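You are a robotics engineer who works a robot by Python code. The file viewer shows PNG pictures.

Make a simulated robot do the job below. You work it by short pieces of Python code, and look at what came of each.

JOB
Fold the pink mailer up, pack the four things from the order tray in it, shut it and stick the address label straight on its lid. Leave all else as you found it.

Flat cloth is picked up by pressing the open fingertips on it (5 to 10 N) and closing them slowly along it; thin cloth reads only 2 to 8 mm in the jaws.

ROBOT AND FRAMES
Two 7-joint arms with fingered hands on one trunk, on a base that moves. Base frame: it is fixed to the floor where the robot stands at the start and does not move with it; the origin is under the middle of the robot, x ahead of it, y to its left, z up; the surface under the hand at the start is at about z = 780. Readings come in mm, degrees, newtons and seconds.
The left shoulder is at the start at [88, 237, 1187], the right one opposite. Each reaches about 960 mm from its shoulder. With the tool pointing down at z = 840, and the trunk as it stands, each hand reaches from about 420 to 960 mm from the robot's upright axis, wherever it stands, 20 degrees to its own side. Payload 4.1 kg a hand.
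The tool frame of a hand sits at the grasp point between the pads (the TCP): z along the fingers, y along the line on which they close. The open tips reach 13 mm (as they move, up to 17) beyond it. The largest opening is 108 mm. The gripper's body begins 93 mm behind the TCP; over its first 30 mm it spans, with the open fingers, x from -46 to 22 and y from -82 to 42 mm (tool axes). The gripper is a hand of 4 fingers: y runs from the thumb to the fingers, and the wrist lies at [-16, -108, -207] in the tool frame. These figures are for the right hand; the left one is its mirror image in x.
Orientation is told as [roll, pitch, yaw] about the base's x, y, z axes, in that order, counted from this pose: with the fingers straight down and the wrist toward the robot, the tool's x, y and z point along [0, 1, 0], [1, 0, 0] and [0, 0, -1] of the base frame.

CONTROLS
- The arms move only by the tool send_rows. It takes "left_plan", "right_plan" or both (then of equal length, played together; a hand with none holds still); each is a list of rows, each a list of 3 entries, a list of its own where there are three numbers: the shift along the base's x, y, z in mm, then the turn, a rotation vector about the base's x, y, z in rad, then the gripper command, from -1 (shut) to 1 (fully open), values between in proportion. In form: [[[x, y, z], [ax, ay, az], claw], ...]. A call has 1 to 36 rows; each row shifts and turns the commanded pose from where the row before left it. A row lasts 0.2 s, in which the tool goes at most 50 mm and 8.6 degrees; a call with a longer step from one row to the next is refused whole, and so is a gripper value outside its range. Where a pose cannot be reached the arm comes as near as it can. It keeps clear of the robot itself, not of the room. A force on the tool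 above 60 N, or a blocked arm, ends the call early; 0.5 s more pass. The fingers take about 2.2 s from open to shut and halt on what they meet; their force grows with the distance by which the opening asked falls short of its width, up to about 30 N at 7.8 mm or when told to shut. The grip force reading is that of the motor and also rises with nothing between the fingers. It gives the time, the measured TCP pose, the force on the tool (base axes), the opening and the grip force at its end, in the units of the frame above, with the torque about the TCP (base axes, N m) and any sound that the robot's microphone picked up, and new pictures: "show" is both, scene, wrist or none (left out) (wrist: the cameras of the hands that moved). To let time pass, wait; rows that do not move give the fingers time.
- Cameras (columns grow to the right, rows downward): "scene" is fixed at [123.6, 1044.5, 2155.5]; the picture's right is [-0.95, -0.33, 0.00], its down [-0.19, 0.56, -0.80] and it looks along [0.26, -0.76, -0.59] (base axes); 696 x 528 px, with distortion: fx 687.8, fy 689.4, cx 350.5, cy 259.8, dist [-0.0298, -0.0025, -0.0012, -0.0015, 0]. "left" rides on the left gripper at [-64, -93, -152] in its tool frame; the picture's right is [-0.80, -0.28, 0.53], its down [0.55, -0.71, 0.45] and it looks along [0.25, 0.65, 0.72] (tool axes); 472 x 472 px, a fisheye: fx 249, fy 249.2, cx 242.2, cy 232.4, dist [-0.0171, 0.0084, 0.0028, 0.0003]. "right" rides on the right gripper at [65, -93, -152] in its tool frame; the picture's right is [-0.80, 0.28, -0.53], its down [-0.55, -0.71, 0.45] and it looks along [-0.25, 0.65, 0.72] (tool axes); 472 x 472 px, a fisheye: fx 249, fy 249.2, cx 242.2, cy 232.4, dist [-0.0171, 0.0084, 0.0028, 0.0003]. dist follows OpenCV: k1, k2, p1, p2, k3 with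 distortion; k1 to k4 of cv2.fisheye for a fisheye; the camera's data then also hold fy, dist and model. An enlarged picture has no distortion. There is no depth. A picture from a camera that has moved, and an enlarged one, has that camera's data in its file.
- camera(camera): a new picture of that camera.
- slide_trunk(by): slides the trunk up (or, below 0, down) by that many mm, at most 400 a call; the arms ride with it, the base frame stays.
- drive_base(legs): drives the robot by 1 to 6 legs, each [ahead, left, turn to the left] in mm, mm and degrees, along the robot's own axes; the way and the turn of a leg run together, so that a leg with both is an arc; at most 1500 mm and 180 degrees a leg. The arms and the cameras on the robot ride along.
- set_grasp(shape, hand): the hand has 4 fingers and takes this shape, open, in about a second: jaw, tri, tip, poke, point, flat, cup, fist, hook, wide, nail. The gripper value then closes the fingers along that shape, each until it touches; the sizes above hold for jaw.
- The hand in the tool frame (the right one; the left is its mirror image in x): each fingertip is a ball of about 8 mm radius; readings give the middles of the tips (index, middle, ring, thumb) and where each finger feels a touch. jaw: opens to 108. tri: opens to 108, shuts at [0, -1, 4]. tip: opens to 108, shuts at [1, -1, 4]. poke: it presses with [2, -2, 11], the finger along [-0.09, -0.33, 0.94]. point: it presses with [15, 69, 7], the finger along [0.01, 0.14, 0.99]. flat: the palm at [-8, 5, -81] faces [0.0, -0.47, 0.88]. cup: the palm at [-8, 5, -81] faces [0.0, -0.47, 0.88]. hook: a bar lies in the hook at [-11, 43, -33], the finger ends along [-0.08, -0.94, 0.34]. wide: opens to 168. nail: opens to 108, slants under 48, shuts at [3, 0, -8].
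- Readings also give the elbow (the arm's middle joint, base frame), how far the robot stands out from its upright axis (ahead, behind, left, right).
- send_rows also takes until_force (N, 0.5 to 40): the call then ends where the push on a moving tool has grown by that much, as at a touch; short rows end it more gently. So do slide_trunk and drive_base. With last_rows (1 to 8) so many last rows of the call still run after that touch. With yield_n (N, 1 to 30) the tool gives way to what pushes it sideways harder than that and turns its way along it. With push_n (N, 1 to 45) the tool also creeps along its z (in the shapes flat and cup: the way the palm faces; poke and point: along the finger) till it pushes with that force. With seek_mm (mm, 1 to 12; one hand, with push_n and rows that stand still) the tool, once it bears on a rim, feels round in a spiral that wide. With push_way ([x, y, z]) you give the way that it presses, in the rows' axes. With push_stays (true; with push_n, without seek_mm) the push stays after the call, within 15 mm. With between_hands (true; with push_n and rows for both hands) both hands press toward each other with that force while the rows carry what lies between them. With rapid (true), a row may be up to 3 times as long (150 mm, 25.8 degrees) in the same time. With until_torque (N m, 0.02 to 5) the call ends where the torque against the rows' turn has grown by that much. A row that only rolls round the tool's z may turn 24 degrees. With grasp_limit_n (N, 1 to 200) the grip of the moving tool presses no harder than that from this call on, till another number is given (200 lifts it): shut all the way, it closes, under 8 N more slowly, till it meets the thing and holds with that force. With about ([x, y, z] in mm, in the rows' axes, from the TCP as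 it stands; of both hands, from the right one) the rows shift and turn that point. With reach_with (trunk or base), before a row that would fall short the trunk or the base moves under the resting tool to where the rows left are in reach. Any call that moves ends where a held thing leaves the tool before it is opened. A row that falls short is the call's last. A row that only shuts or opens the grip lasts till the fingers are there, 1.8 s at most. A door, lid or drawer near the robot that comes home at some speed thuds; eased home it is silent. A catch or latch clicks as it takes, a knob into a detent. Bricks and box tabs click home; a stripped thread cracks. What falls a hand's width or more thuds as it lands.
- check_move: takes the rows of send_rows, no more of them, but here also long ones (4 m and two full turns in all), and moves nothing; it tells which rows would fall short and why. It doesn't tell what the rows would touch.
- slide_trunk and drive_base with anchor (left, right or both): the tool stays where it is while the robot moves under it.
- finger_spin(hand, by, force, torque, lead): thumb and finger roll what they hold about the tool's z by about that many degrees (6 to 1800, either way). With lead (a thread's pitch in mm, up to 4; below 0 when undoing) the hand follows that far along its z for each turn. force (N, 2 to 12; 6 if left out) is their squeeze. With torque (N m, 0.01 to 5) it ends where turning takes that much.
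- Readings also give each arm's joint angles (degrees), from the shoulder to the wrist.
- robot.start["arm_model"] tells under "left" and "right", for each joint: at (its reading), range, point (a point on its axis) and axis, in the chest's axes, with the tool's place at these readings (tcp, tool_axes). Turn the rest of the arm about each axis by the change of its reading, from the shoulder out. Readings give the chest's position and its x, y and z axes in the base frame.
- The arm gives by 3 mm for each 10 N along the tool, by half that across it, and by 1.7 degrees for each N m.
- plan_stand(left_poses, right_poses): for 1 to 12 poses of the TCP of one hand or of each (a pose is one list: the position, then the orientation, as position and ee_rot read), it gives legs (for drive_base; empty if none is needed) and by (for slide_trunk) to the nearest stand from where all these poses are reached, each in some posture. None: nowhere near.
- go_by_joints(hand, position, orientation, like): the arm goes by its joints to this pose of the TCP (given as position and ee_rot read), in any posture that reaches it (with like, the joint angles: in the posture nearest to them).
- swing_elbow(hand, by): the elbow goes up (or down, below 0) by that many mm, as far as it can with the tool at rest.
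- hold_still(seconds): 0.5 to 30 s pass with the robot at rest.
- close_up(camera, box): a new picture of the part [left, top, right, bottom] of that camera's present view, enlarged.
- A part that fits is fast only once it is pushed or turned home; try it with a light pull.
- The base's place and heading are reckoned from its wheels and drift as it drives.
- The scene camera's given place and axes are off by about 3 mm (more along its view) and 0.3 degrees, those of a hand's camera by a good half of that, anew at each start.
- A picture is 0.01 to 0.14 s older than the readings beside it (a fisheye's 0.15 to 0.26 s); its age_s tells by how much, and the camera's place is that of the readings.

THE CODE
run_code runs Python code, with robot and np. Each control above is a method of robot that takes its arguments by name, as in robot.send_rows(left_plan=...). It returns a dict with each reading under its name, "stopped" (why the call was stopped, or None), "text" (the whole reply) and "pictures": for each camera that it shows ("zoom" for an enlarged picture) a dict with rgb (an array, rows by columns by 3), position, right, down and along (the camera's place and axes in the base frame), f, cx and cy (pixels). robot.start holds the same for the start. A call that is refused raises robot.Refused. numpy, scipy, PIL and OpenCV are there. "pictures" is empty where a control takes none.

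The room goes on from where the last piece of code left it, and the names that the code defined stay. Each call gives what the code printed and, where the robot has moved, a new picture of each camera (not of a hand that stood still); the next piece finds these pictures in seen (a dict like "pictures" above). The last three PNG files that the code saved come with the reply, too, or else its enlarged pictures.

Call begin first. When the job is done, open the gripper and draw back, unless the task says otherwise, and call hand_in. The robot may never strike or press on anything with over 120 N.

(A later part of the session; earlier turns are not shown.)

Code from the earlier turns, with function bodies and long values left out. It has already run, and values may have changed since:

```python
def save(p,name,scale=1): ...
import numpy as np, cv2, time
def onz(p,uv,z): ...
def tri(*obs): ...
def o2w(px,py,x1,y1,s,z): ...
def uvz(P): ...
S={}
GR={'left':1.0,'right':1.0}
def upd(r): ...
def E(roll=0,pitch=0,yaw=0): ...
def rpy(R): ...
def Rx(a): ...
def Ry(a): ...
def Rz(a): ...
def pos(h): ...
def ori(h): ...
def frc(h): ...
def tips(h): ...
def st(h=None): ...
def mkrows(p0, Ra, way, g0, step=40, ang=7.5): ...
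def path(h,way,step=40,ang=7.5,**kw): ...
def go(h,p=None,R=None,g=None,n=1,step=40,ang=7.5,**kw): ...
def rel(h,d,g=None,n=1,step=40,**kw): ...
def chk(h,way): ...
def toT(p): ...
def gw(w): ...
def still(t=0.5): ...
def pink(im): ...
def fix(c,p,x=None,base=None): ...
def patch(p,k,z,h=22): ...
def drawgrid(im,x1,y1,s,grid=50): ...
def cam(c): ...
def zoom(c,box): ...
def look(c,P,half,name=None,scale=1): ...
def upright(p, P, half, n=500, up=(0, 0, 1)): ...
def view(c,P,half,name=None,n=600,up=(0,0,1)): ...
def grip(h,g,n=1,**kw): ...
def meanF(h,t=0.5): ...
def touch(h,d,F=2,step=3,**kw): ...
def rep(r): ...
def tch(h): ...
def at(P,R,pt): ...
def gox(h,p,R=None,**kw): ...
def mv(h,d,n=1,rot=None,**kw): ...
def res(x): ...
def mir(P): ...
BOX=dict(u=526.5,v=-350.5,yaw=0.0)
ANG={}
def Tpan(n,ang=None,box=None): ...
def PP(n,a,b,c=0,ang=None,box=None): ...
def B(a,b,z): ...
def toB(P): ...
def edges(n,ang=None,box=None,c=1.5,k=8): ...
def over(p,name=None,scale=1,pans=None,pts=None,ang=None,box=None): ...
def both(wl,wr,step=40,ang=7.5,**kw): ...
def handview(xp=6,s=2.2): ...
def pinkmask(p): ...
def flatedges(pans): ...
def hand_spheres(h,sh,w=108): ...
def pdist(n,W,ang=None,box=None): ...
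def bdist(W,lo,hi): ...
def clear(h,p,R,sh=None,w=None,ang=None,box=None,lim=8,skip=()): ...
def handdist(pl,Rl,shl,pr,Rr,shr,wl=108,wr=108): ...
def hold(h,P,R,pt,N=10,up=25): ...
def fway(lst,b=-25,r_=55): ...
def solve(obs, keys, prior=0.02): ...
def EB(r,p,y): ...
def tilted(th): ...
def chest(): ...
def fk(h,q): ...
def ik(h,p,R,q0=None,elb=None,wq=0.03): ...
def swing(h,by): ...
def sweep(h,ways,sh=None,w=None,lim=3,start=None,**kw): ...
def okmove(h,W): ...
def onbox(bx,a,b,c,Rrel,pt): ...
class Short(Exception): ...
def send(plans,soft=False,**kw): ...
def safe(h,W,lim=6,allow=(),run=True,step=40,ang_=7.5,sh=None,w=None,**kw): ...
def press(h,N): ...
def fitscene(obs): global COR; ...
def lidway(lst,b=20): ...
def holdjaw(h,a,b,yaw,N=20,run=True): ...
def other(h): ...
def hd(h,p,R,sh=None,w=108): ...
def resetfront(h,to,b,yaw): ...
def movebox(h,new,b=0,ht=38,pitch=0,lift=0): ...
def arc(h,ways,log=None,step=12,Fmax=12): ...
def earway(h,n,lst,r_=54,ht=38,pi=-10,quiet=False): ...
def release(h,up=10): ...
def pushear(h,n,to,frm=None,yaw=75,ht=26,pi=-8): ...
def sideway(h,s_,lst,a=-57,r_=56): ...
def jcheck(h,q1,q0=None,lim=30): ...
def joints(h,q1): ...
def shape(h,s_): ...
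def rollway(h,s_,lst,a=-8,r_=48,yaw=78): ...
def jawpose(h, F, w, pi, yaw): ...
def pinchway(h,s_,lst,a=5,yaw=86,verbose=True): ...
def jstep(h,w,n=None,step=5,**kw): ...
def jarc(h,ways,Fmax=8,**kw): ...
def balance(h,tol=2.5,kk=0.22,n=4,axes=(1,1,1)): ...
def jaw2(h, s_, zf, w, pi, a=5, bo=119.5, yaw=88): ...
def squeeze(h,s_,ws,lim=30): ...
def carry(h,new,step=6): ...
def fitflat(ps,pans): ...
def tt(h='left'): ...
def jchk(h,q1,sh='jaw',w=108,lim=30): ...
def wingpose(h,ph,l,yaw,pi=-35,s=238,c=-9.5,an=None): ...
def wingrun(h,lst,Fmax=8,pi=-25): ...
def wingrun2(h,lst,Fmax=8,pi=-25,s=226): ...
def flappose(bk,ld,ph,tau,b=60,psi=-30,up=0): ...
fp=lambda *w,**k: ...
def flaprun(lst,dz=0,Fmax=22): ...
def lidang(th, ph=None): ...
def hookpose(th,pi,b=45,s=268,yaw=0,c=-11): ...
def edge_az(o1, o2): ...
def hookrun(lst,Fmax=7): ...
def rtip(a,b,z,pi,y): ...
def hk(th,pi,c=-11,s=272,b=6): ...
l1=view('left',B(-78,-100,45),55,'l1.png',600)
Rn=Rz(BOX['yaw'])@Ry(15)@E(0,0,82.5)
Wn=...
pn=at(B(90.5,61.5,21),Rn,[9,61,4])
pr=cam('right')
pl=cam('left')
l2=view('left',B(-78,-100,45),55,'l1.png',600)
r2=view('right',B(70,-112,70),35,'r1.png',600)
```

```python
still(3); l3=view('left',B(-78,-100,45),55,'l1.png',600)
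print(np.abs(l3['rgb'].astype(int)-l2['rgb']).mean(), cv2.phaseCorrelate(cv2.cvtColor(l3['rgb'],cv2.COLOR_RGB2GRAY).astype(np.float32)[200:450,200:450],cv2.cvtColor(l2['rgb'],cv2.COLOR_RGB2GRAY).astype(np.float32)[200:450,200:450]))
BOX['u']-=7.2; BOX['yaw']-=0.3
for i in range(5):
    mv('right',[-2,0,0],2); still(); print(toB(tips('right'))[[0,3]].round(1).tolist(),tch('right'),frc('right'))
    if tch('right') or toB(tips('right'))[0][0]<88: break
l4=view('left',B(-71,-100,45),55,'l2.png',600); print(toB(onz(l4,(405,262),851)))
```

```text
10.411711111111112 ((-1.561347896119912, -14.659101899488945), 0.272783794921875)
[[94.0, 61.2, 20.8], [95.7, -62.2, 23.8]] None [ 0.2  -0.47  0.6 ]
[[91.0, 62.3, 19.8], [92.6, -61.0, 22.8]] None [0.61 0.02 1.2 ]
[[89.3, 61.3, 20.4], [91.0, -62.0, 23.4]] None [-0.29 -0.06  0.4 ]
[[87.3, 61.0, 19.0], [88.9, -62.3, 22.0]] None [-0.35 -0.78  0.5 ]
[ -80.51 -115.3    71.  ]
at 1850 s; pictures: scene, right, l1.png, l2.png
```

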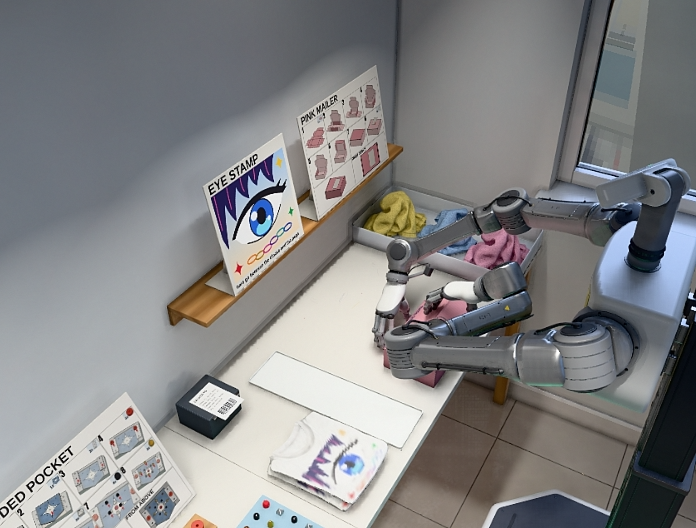

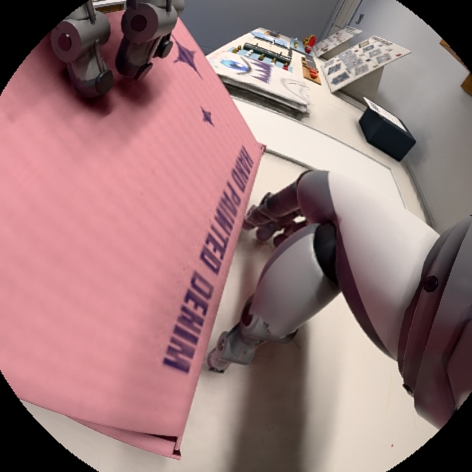

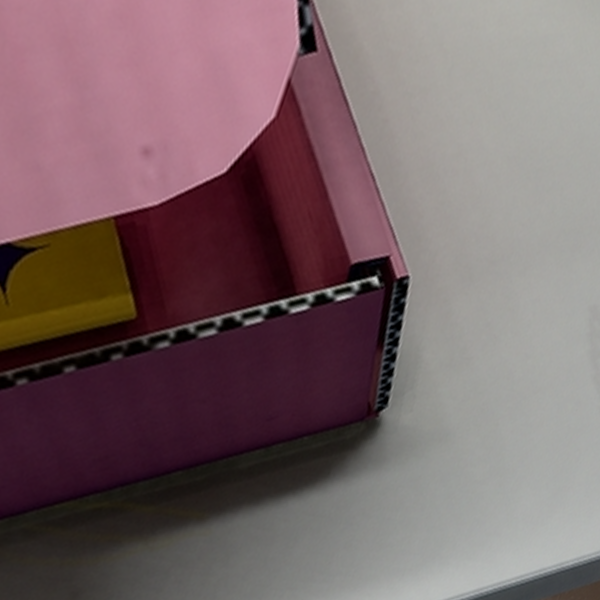

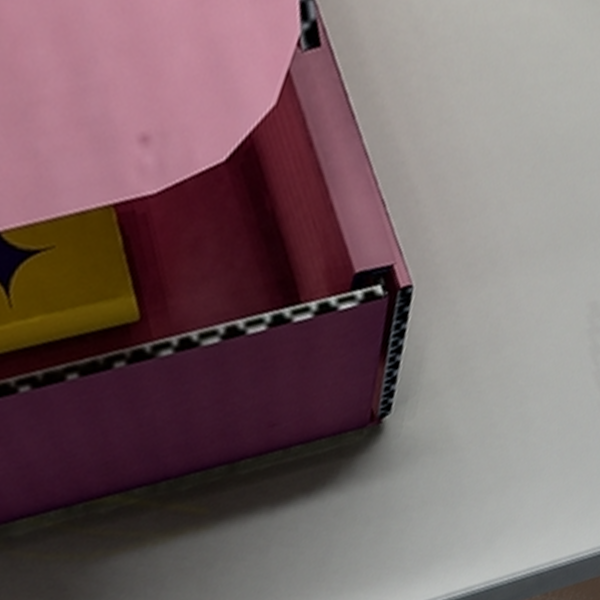

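```python
print(toB(onz(l4,(412,287),851)),toB(onz(l4,(385,420),780.5)))
from scipy.optimize import brentq
def tuck(al,ph,da=0,bk=88,l=38,w=56,cT=-11):
    an=dict(ANG,back=bk,lid=180-al-bk,flap=ph); sh=Rz(BOX['yaw'])@np.array([da,0,0])
    T=PP('flap',293.5+l,0,cT,an)+sh
    tT=np.array([3.5,-(w/2+8),2.5]); tF=np.array([3.5,w/2+8,4.]); L=np.linalg.norm(tF-tT)
    s=brentq(lambda s: np.linalg.norm(PP('lid',s,0,-11,an)+sh-T)-L,170,293)
    F=PP('lid',s,0,-11,an)+sh; d=Rz(-BOX['yaw'])@(F-T)
    pi=-np.degrees(np.arctan2(d[2],d[0])+np.arctan2(1.5,w+16)); R=EB(0,pi,0)
    return at(T,R,tT),R,an,s,pi
for a in [(42,67,-8,90),(36,67,-8,90),(31,67,-8,90),(30,76,0,89),(29,86),(28,96),(27,106),(24,106),(20,104),(16,101)]:
    p,R,an,s,pi=tuck(*a); print(a,p.round(),round(s),round(pi),'tip',toB(PP('flap',358.5,0,-3,an)).round(1),clear('left',p,R,'jaw',56,ang=an,lim=4),hd('left',p,R,w=56))
print(okmove('left',[tuck(*a)[:2] for a in [(42,67,-8,90),(31,67,-8,90),(29,86),(27,106),(16,101)]]))
print(toB(tips('left')))
```

```text
[ -85.17 -114.93   71.  ] [ -83.72 -114.61    0.5 ]
(42, 67, -8, 90) [ 403. -275.  942.] 260 5 tip [-94.4   0.  144.4] {'lid': ('Itip', -3.6)} (59.2, 'I1', 'cam')
(36, 67, -8, 90) [ 394. -275.  930.] 260 -1 tip [-101.3    0.   126.2] {'lid': ('Itip', -3.0)} (67.1, 'I1', 'cam')
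(31, 67, -8, 90) [ 388. -275.  919.] 260 -6 tip [-105.6    0.   110.5] {'lid': ('Itip', -2.4)} (74.5, 'I1', 'cam')
(30, 76, 0, 89) [ 398. -275.  913.] 257 -10 tip [-98.7   0.   99.3] {'lid': ('Itip', 1.7), 'flap': ('Ttip', 1.4)} (70.5, 'I1', 'cam')
(29, 86) [ 401. -275.  907.] 254 -14 tip [-89.4  -0.   88.8] {'lid': ('Itip', 1.6), 'flap': ('Ttip', 1.3)} (71.0, 'I1', 'cam')
(28, 96) [ 405. -275.  901.] 249 -17 tip [-79.8  -0.   80.3] {'lid': ('Itip', 1.6), 'flap': ('Ttip', 1.3)} (71.3, 'I1', 'cam')
(27, 106) [ 410. -275.  896.] 242 -19 tip [-69.2   0.   73.9] {'lid': ('Itip', 1.6), 'flap': ('Ttip', 1.2)} (70.4, 'I1', 'cam')
(24, 106) [ 407. -275.  890.] 242 -22 tip [-69.3   0.   66.1] {'lid': ('Itip', 1.6), 'flap': ('Ttip', 1.2)} (74.8, 'I1', 'cam')
(20, 104) [ 404. -275.  882.] 244 -26 tip [-70.9   0.   56.1] {'lid': ('Itip', 1.6), 'flap': ('Ttip', 1.2)} (81.6, 'I1', 'cam')
(16, 101) [ 400. -275.  874.] 246 -30 tip [-73.  -0.  46.] {'front': ('Ttip', 0.9), 'lid': ('Itip', 1.6), 'flap': ('Ttip', 1.2)} (89.0, 'I1', 'cam')
(True, 'every row is in reach')
[[  -3.7   -11.31  156.75]
 [   1.63    6.81  159.72]
 [   2.5    24.1   163.58]
 [-119.18    2.45  145.05]]
at 1850 s; pictures: scene
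```

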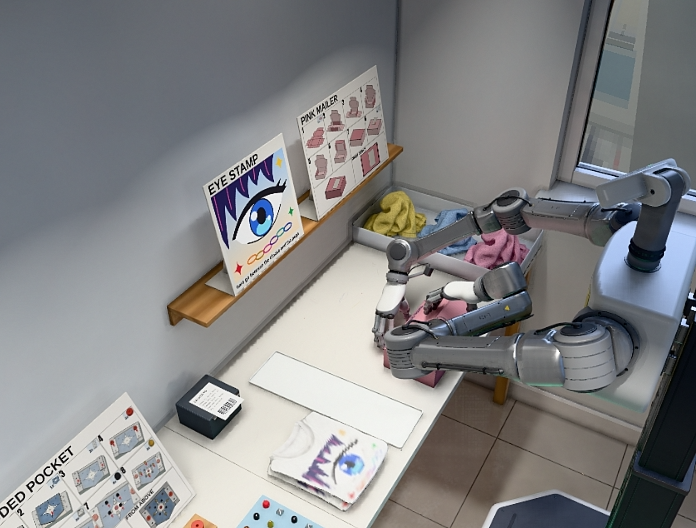

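```python
def fingerpose(al,da,w,pi,s=259,bk=90):
    an=dict(ANG,back=bk,lid=180-al-bk); R=EB(0,pi,0)
    return at(PP('lid',s,0,-11,an)+Rz(BOX['yaw'])@np.array([da,0,0]),R,[3.5,w/2+7.5,4]),R
for al in (40,36,32):
    go('left',*fingerpose(al,-7.5,108,-7),step=4,ang=1.5)
print(meanF('left'),tch('left'))
robot.send_rows(left_plan=[[[0,0,0],[0,0,0],GR['left']]],grasp_limit_n=20)
for w in (90,72,60):
    p,R=fingerpose(31.5,-7.5,w,-7); jstep('left',(p,R,gw(w)),step=3)
print(meanF('left'),{k:toB(np.array(v)).round().tolist() for k,v in (tch('left') or {}).items()},S['left_gripper_width'],toB(tips('left')).round(1))
an=dict(ANG,back=90,lid=58.5); bx=dict(BOX,u=BOX['u']-7.5)
pl=cam('left'); over(pl,'l.png',2,ang=an,box=bx)
l4=view('left',B(-85,-70,75),60,None,700); over(l4,'l2.png',1,ang=an,box=bx)
```

```text
[ 0.   -0.06  1.68] {'I': [418.3, -281.7, 913.1]}
[0.29 0.37 1.44] {'I': [-29.0, -11.0, 133.0], 'M': [-23.0, 11.0, 132.0], 'T': [-87.0, 0.0, 128.0]} 55.4 [[-25.1 -10.7 137.8]
 [-22.3   7.9 139.4]
 [-27.9  26.2 142.9]
 [-93.4   1.  132.2]]
at 1858 s; pictures: scene, left, l.png, l2.png
```

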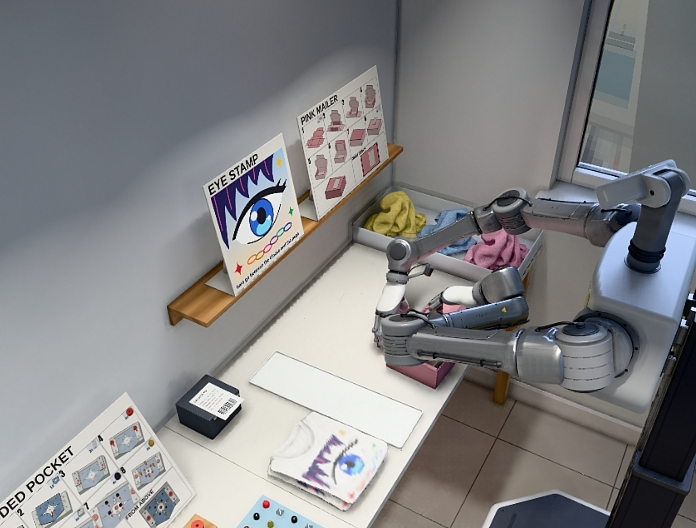

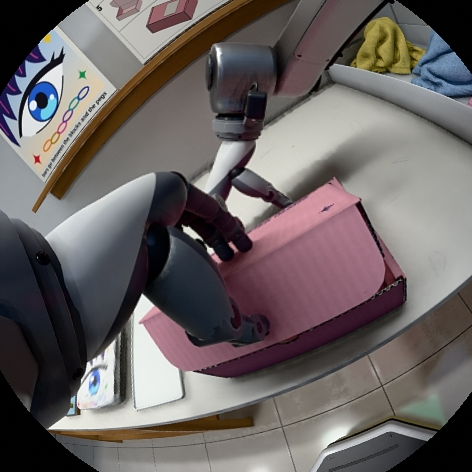

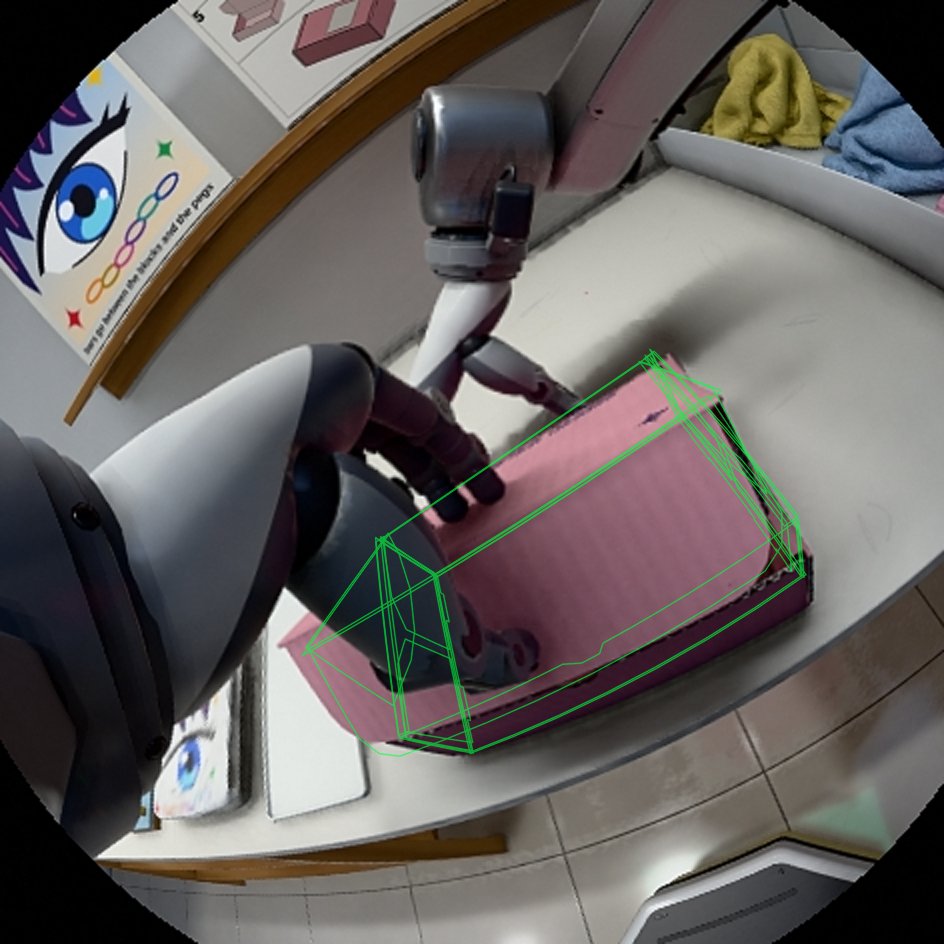

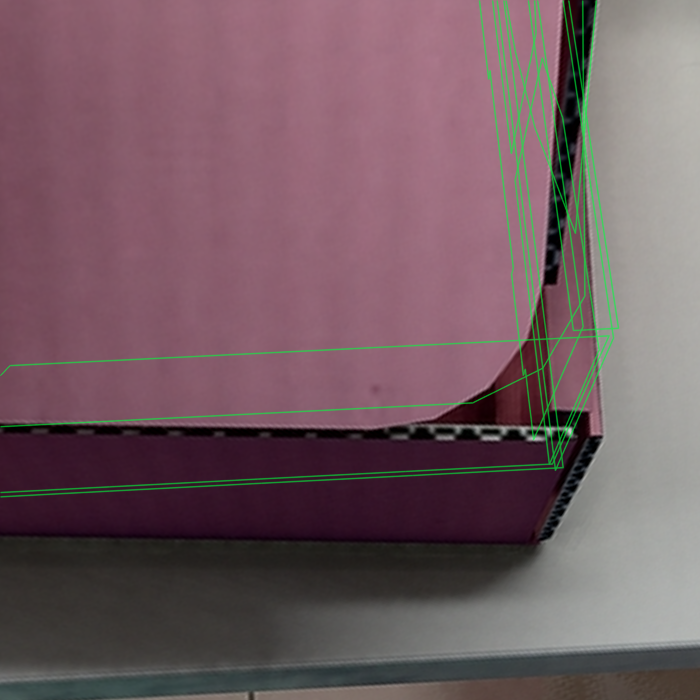

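```python
BOXF=dict(BOX)
print(toB(onz(l4,(603,437),851)),toB(onz(l4,(541,543),780.5)),toB(onz(l4,(0,430),850)),toB(onz(l4,(0,535),780.5)),toB(onz(pl,(465/2,757/2),780.5)),toB(onz(pl,(388/2,743/2),851)))
print(toB(onz(pl,(668/2,354/2),852)))
```

```text
[-101.7 -112.1   71. ] [-100.32 -111.09    0.5 ] [-94.48  -9.56  70.  ] [-92.07   7.4    0.5 ] [-85.2  123.15   0.5 ] [-84.62 125.71  71.  ]
[  54.65 -122.44   72.  ]
at 1858 s; pictures: none, as the robot has not moved
```

```python
def tuckrun(lst,Fmax=8):
    for a in lst:
        p,R,an,s,pi=tuck(*a); go('left',p,R,step=3,ang=1.2); F=meanF('left',0.5)
        print(a,F.round(1),{k:toB(np.array(v)).round().tolist() for k,v in (tch('left') or {}).items()},'R',frc('right').round(1),list((tch('right') or {}).keys()))
        if np.linalg.norm(F)>Fmax: raise Short('force')
    return an
an=tuckrun([(31.5,72,-10,90),(31,74,-4,90),(30,78,0,89),(29,86)])
pl=cam('left'); over(pl,'l.png',2,ang=an)
l4=view('left',B(-80,-70,75),60,None,700); over(l4,'l2.png',1,ang=an)
```

```text
(31.5, 72, -10, 90) [0.2 1.2 1.6] {'I': [-33.0, -12.0, 132.0], 'T': [-88.0, -1.0, 125.0]} R [-0.  -0.3 -0.2] []
(31, 74, -4, 90) [-1.7  0.1  1.6] {'T': [-84.0, -1.0, 123.0]} R [-0.6  0.9 -1.2] []
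STOPPED: stopped in row 3 (left hand): the held thing left the tool; the commanded pose is now the measured one
L p [ 399.2 -275.2  915.1] rpy [ -0.2 -10.8   0.6] F [-0.5 -0.2  0.9] w 60.8 gf 0.0 jaw elb [ 361.   60. 1138.] q [  72   13  -98  117   22 -105  122]
R p [ 538.1 -271.3  803.3] rpy [15.1  2.1 83.3] F [-0.7 -0.1 -0.3] w 104.7 gf 0.0 jaw elb [ 331. -544. 1138.] q [ 62  38 -89  54 -46  56 106]
Traceback (most recent call last):
  File "code205", line 4, in tuckrun
    p,R,an,s,pi=tuck(*a); go('left',p,R,step=3,ang=1.2); F=meanF('left',0.5)
                          ~~^^^^^^^^^^^^^^^^^^^^^^^^^^^
  File "code7", line 49, in go
    def go(h,p=None,R=None,g=None,n=1,step=40,ang=7.5,**kw): return path(h,[(p,R,g,n)],step,ang,**kw)
                                                                    ~~~~^^^^^^^^^^^^^^^^^^^^^^^^^^^^^
  File "code7", line 48, in path
    def path(h,way,step=40,ang=7.5,**kw): return send({h:mkrows(pos(h),ori(h),way,GR[h],step,ang)},**kw)
                                                 ~~~~^^^^^^^^^^^^^^^^^^^^^^^^^^^^^^^^^^^^^^^^^^^^^^^^^^^
  File "code45", line 13, in send
    if 'as much as was asked' not in r['stopped'] and not soft: st(); raise Short(r['stopped'])
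                                                                      ^^^^^^^^^^^^^^^^^^^^^^^^^
Short: stopped in row 3 (left hand): the held thing left the tool; the commanded pose is now the measured one
at 1862 s; pictures: scene, left
```

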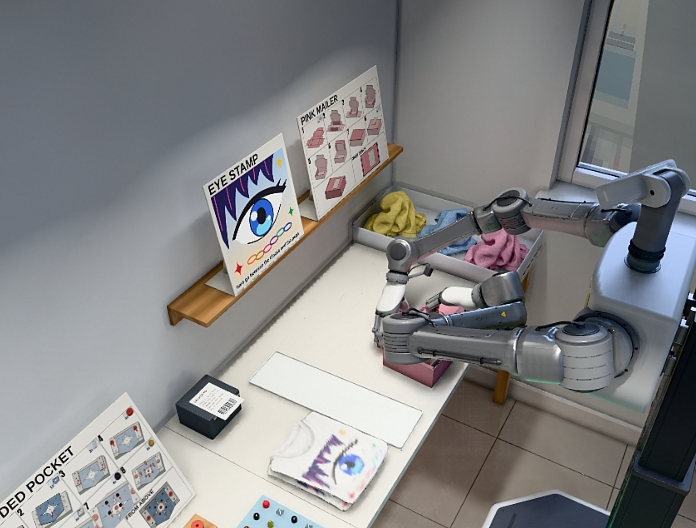

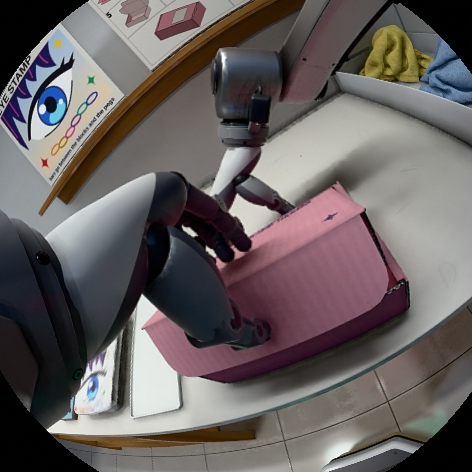

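```python
still(); print(meanF('left'),{k:toB(np.array(v)).round().tolist() for k,v in (tch('left') or {}).items()},tch('right'),toB(tips('left')).round(1))
pl=cam('left'); l4=view('left',B(-80,-70,95),75,'l2.png',800)
pr=cam('right'); save(pr,'r.png',2)
z=look('scene',B(-40,60,80),110,'s1.png')
```

```text
[-0.45  0.    0.68] {'T': [-81.0, -1.0, 120.0]} None [[-11.1 -11.  137.1]
 [-11.6   7.3 138.2]
 [-12.   25.4 142.4]
 [-87.5  -0.3 124. ]]
at 1863 s; pictures: scene, l2.png, r.png, s1.png
```

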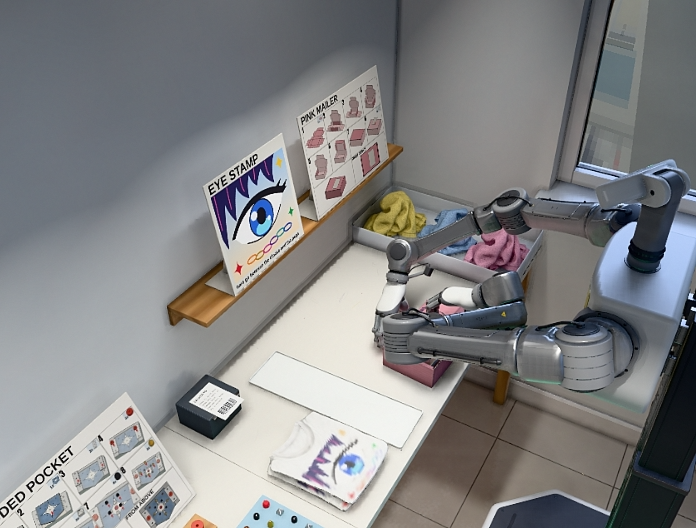

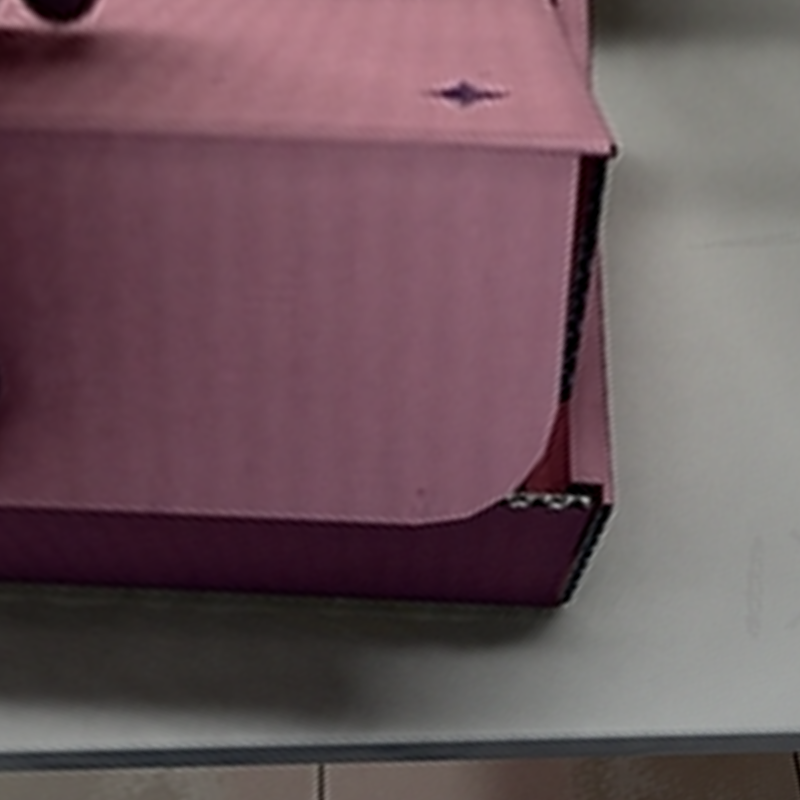

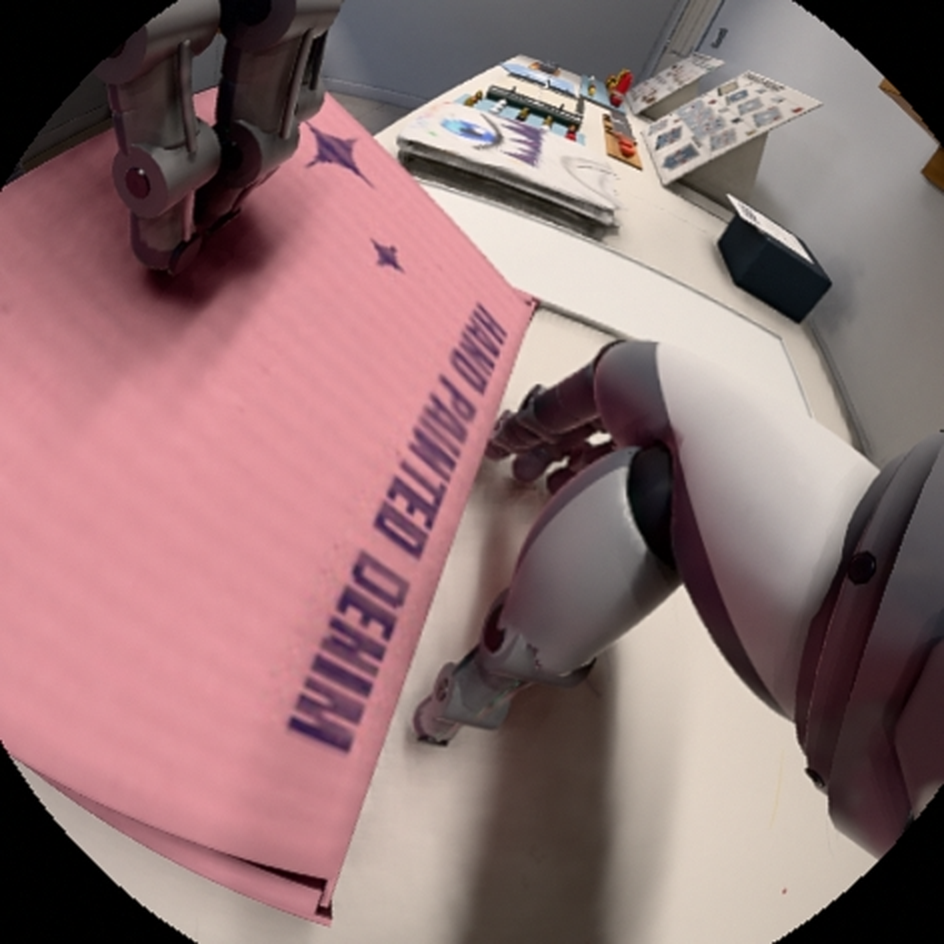

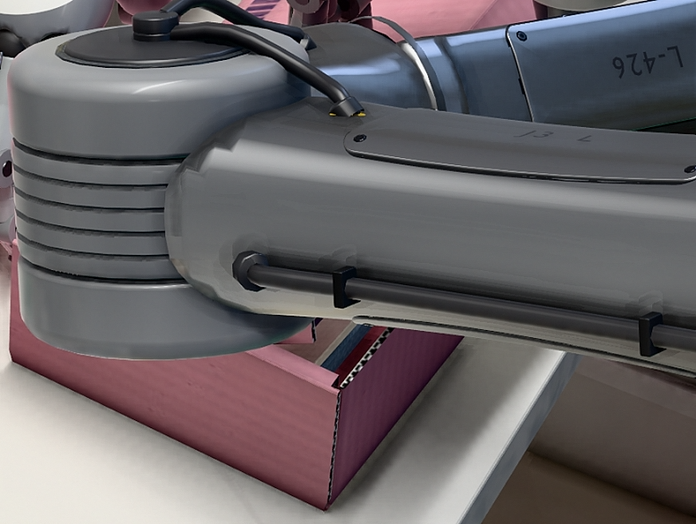

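```python
ANG.update(back=88,lid=62,flap=75)
obs=[(l4,'sideR',(-78,-187.5),(613,505),-2.5),(l4,'base',(-78,-119),(565,603),-1),(l4,'base',((-78,-119),(-78,119)),(0,580),-1),(l4,'lid',(296,-107),(616,150),-1.5),(l4,'flap',((358.5,-80),(358.5,80)),(200,515),-3),(l4,'flap',((358.5,-80),(358.5,80)),(410,524),-3),
     (pr,'sideR',(77.5,-187.5),np.array([330,925])/2,-2.5),(pr,'sideL',(77.5,187.5),np.array([538,303])/2,-2.5),(pr,'lid',(296,107),np.array([327,92])/2,-3)]
solve(obs,['u','v','yaw','lid','flap']); print(BOXF)
over(l4,'l2.png',1); over(pr,'r.png',2); print(toB(tips('right')).round(1),toB(tips('left')).round(1))
```

```text
{'u': 448.8, 'v': -272.6, 'yaw': -5.6, 'lid': 63.4, 'flap': 76.4} res 9.3
{'u': 448.3771815739258, 'v': -271.57329091025355, 'yaw': 0.34656957112070447}
[[ 80.   70.7  19.1]
 [ 98.5  71.9  14.2]
 [117.4  71.2  13.5]
 [ 94.4 -51.8  22.1]] [[-10.4 -11.1 137.1]
 [-12.7   7.1 138.2]
 [-15.   25.1 142.4]
 [-87.5  -8.4 124. ]]
at 1863 s; pictures: l2.png, r.png
```

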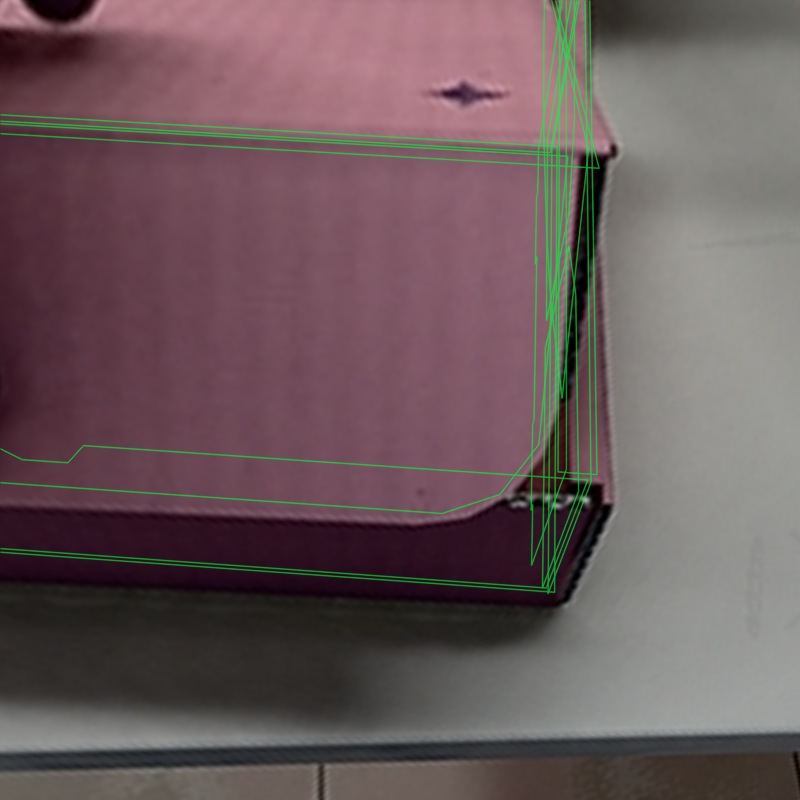

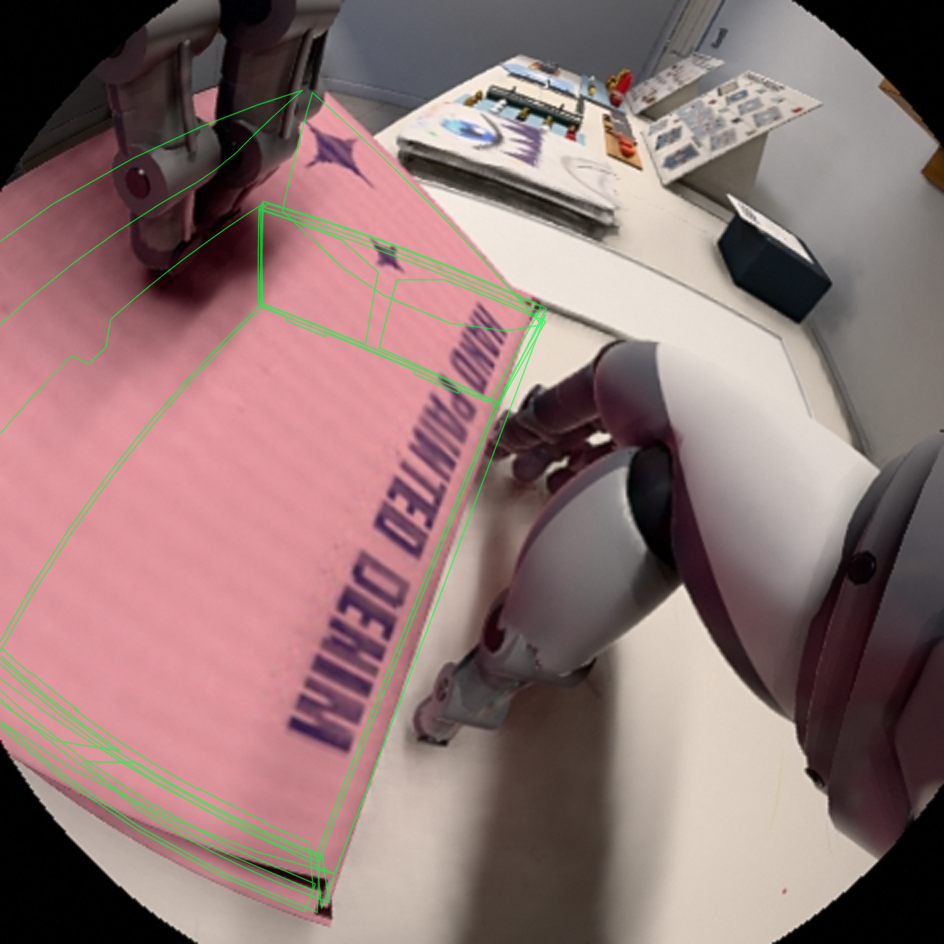

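```python
BOX.update(BOXF)
f=lambda p,px,z: toB(onz(p,np.array(px,float),780+z)).round(1)
print('L',f(l4,(613,505),71),f(l4,(565,603),.5),f(l4,(0,580),.5),'table edge',onz(l4,(400,744),780).round(1),onz(l4,(0,757),780).round(1))
print('R',f(pr,(165,462.5),72),f(pr,(269,151.5),72),f(pr,(200,350),70),f(pr,(240,228),70))
print('S',f(z,(326,510),.5),f(z,(10,360),.5),f(z,(338,390),71))
print(toB(tips('right')).round(1)); print(toB(l4['position']),toB(pr['position']))
```

```text
L [ -92.3 -112.8   71. ] [ -90.2 -113.     0.5] [-79.7  36.    0.5] table edge [ 324.2 -341.1  780. ] [ 323.3 -243.1  780. ]
R [  68.2 -127.2   72. ] [ 84.8 108.3  72. ] [ 71.5 -66.5  70. ] [76.3 14.1 70. ]
S [-63.1 120.9   0.5] [ 91.4 109.3   0.5] [-63.3 120.6  71. ]
[[ 87.3  61.   19.1]
 [105.8  60.3  14.2]
 [124.5  57.7  13.5]
 [ 88.9 -62.3  22.1]]
[-174.86  -67.3   268.68] [ 57.97 -85.94 195.07]
at 1863 s; pictures: none, as the robot has not moved
```

```python
def fitlf(l4,ftop,lidc,tipe,bk=88):
    ANG.update(back=bk)
    solve([(l4,'sideR',(-78,-187.5),ftop,-2.5),(l4,'lid',(296,-107),lidc,-1.5),(l4,'flap',((358.5,-80),(358.5,80)),tipe,-3)],['u','v','lid','flap'])
    print('alpha',round(180-ANG['back']-ANG['lid'],1),'tip',toB(PP('flap',358.5,0,-3)).round(1),'thumb on flap',(np.linalg.inv(Tpan('flap'))@np.r_[tips('left')[3],1])[:3].round(1),'index on lid',(np.linalg.inv(Tpan('lid'))@np.r_[tips('left')[0],1])[:3].round(1))
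BOX.update(u=BOXF['u']-3,yaw=BOXF['yaw']-4); ANG.update(lid=62,flap=75)
fitlf(l4,(613,505),(616,150),(410,524))
```

```text
{'u': 441.9, 'v': -270.9, 'lid': 62.1, 'flap': 81.5} res 0.8
alpha 29.9 tip [-93.1  -0.   94.6] thumb on flap [327.9  -6.7 -11.6] index on lid [249.8 -12.  -17.5]
at 1863 s; pictures: none, as the robot has not moved
```

```python
BOX.update(BOXF)
def tuckrun(lst,Fmax=8):
    for a in lst:
        p,R,an,s,pi=tuck(*a,w=60,l=36); r=go('left',p,R,step=2.5,ang=1.2,soft=True)
        if r['stopped']: go('left',p,R,step=2.5,ang=1.2,soft=True)
        F=meanF('left',0.5)
        print(a,F.round(1),{k:toB(np.array(v)).round().tolist() for k,v in (tch('left') or {}).items()},'R',list((tch('right') or {}).keys()))
        if np.linalg.norm(F)>Fmax: raise Short('force')
    return an
an=tuckrun([(29.5,85),(29,92),(28.5,99)])
l4=view('left',B(-75,-70,90),75,'l2.png',800)
pr=cam('right'); over(pr,'r.png',2,ang=an)
```

```text
(29.5, 85) [-2.7 -0.6  2. ] {'T': [-74.0, -1.0, 116.0]} R ['I']
(29, 92) [-3.1 -0.4  2.1] {'T': [-73.0, 0.0, 112.0]} R ['I']
(28.5, 99) [-2.3  0.3  2.1] {'T': [-69.0, -0.0, 106.0]} R ['I', 'T']
at 1868 s; pictures: scene, left, l2.png, r.png
```

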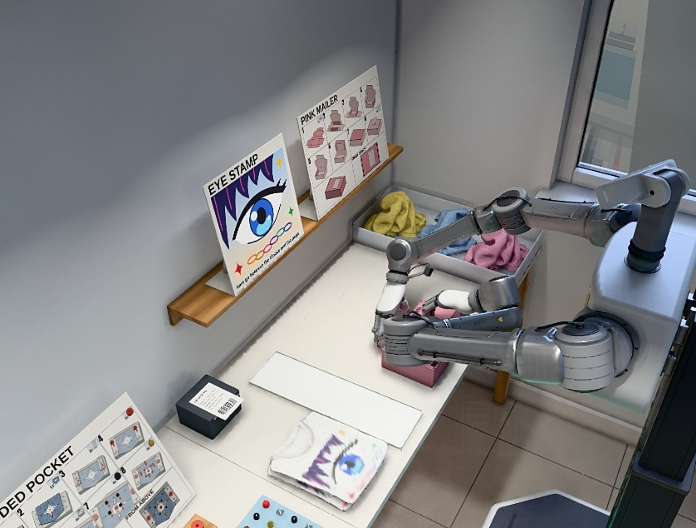

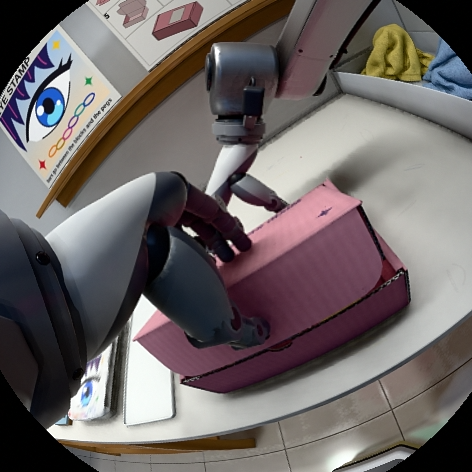

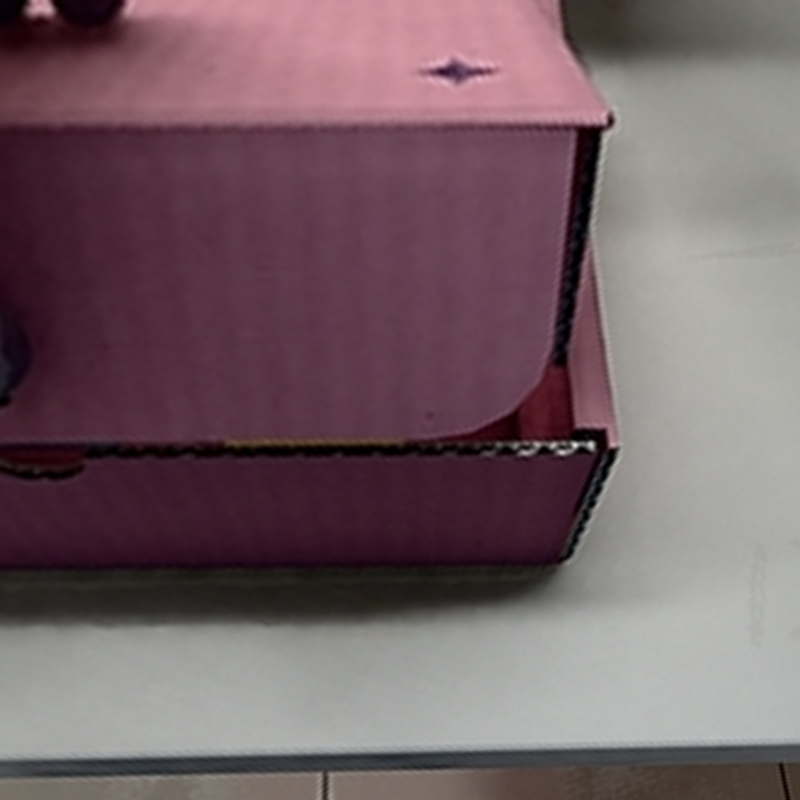

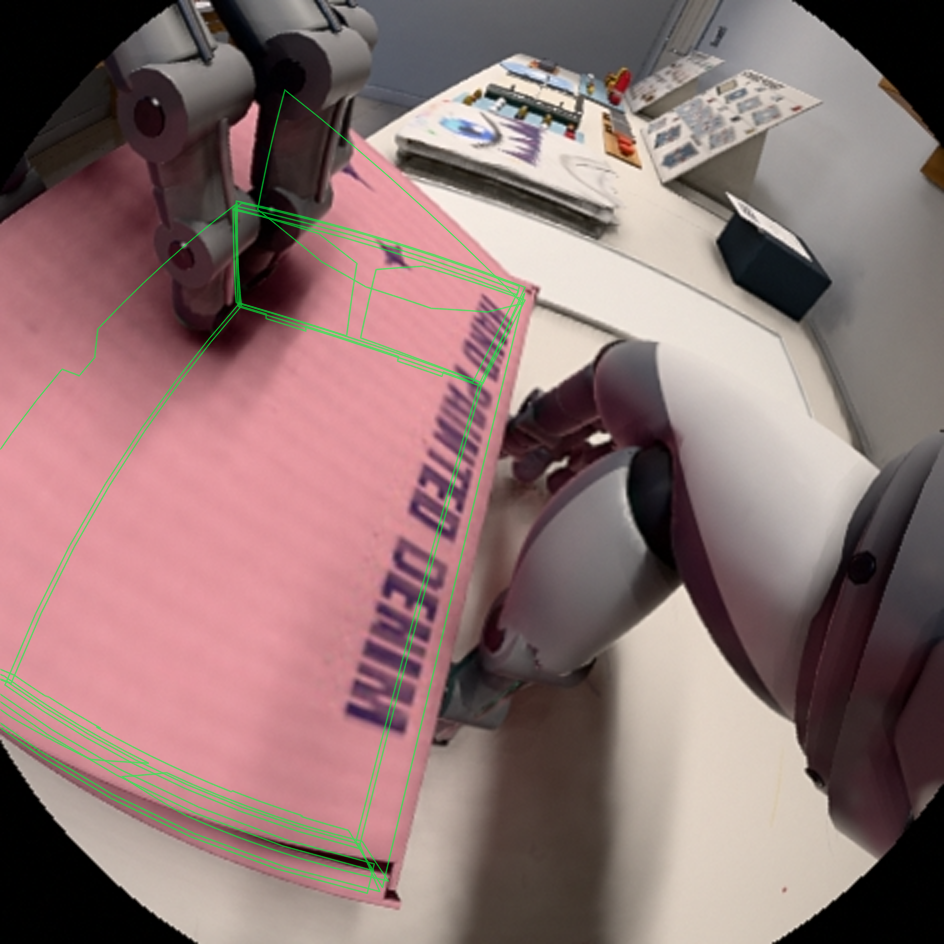

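```python
ANG.update(lid=63,flap=99)
fitlf(l4,(619,447),(611,120),(400,439),88)
print('front top',toB(onz(l4,(400,449),850.5)).round(1),toB(onz(l4,(100,450),850.5)).round(1))
r2=view('right',B(76,-113,70),25,'r1.png',500)
```

```text
{'u': 449.7, 'v': -266.9, 'lid': 65.0, 'flap': 98.2} res 0.7
alpha 27.0 tip [-77.7  -0.   76.6] thumb on flap [327.5  -4.4 -12.5] index on lid [240.5 -16.8 -11.4]
front top [-76.9 -74.7  70.5] [-75.7 -13.4  70.5]
at 1868 s; pictures: r1.png
```

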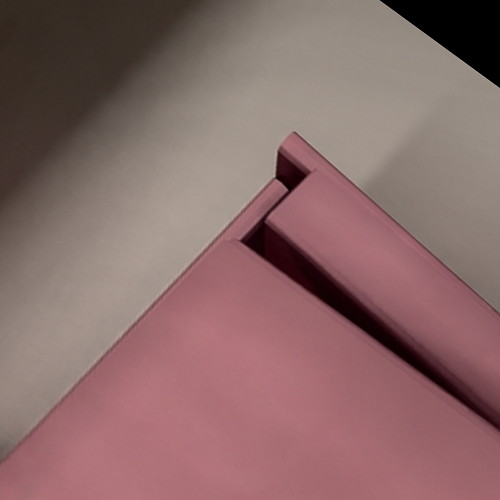

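```python
BOX.update(BOXF)
an=tuckrun([(28.7,103),(28.7,107)])
l4=view('left',B(-75,-70,90),75,'l2.png',800)
an=tuckrun([(27,107),(25,107)])
l5=view('left',B(-75,-70,90),75,'l3.png',800)
```

```text
(28.7, 103) [-3.8 -1.6  1.7] {'T': [-66.0, 1.0, 106.0]} R ['I', 'T']
(28.7, 107) [-3.9 -1.6  1.6] {'T': [-63.0, 1.0, 106.0]} R ['I', 'T']
(27, 107) [-3.8  0.   1.6] {'T': [-63.0, 0.0, 100.0]} R ['I', 'T']
(25, 107) [-3.1 -1.   1.3] {'T': [-65.0, -0.0, 98.0]} R ['I', 'T']
at 1874 s; pictures: scene, left, l2.png, l3.png
```

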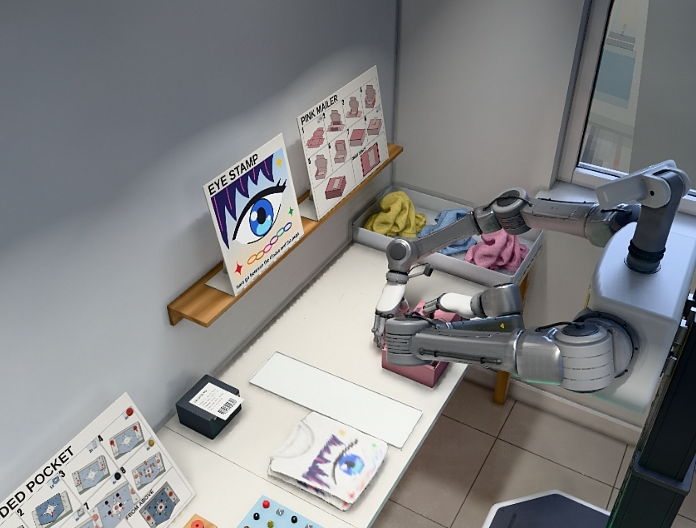

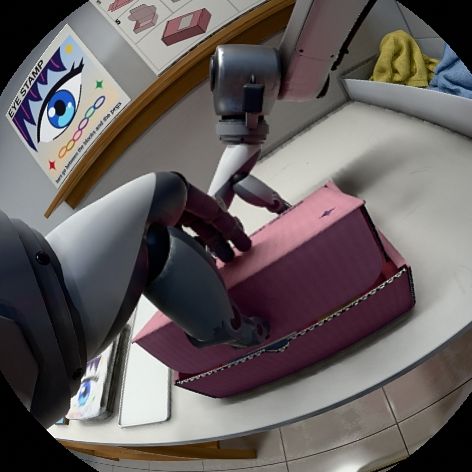

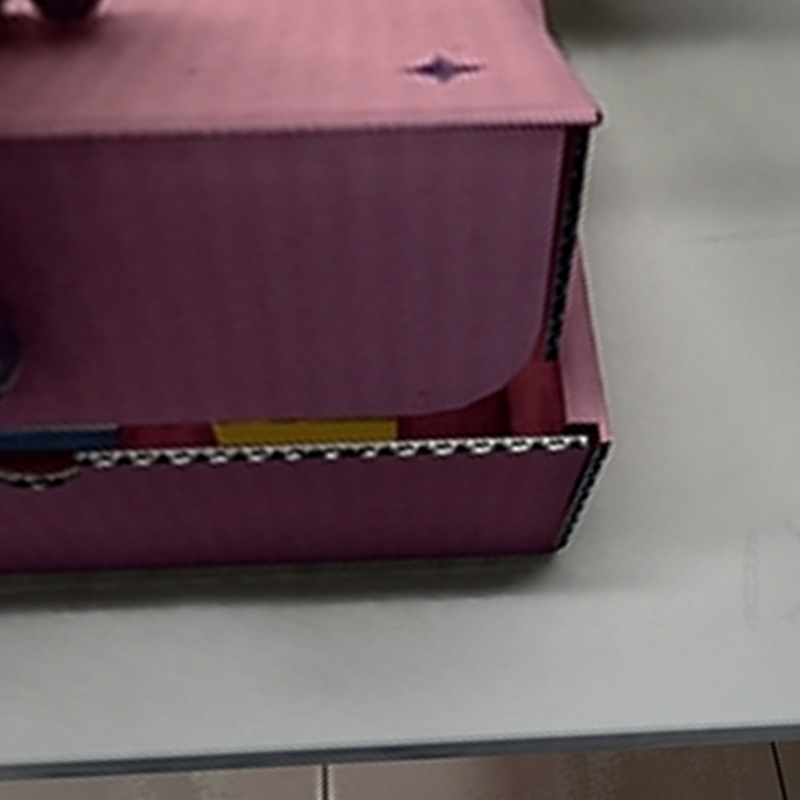

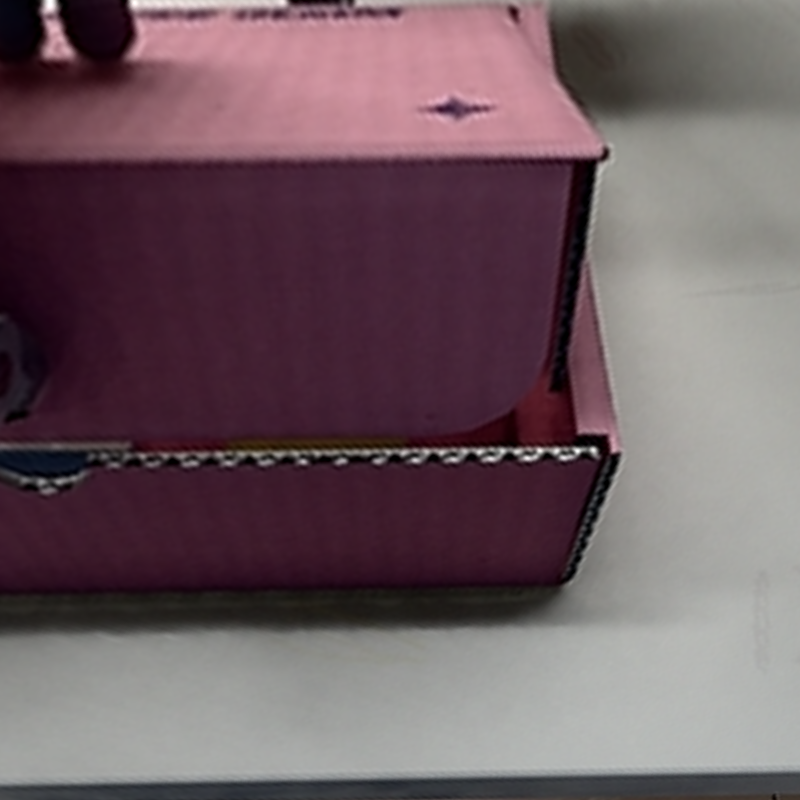

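```python
an=tuckrun([(22,105),(19.5,102),(17.5,99.5)])
l5=view('left',B(-75,-60,80),85,'l3.png',800); print(toB(tips('left')).round(1))
```

```text
(22, 105) [-2.7 -0.4  1.7] {'T': [-68.0, 2.0, 90.0]} R ['I', 'T']
(19.5, 102) [-1.   0.6  1.5] {'T': [-69.0, -2.0, 85.0]} R ['I', 'T']
(17.5, 99.5) [ 1.5 -0.5  2.8] {'I': [-10.0, -12.0, 102.0], 'M': [-4.0, 5.0, 99.0]} R []
[[ -6.8 -10.6 108.4]
 [ -7.4   6.8 107.8]
 [ -8.8  26.6 112.2]
 [-78.1   1.7  78.5]]
at 1879 s; pictures: scene, left, l3.png
```

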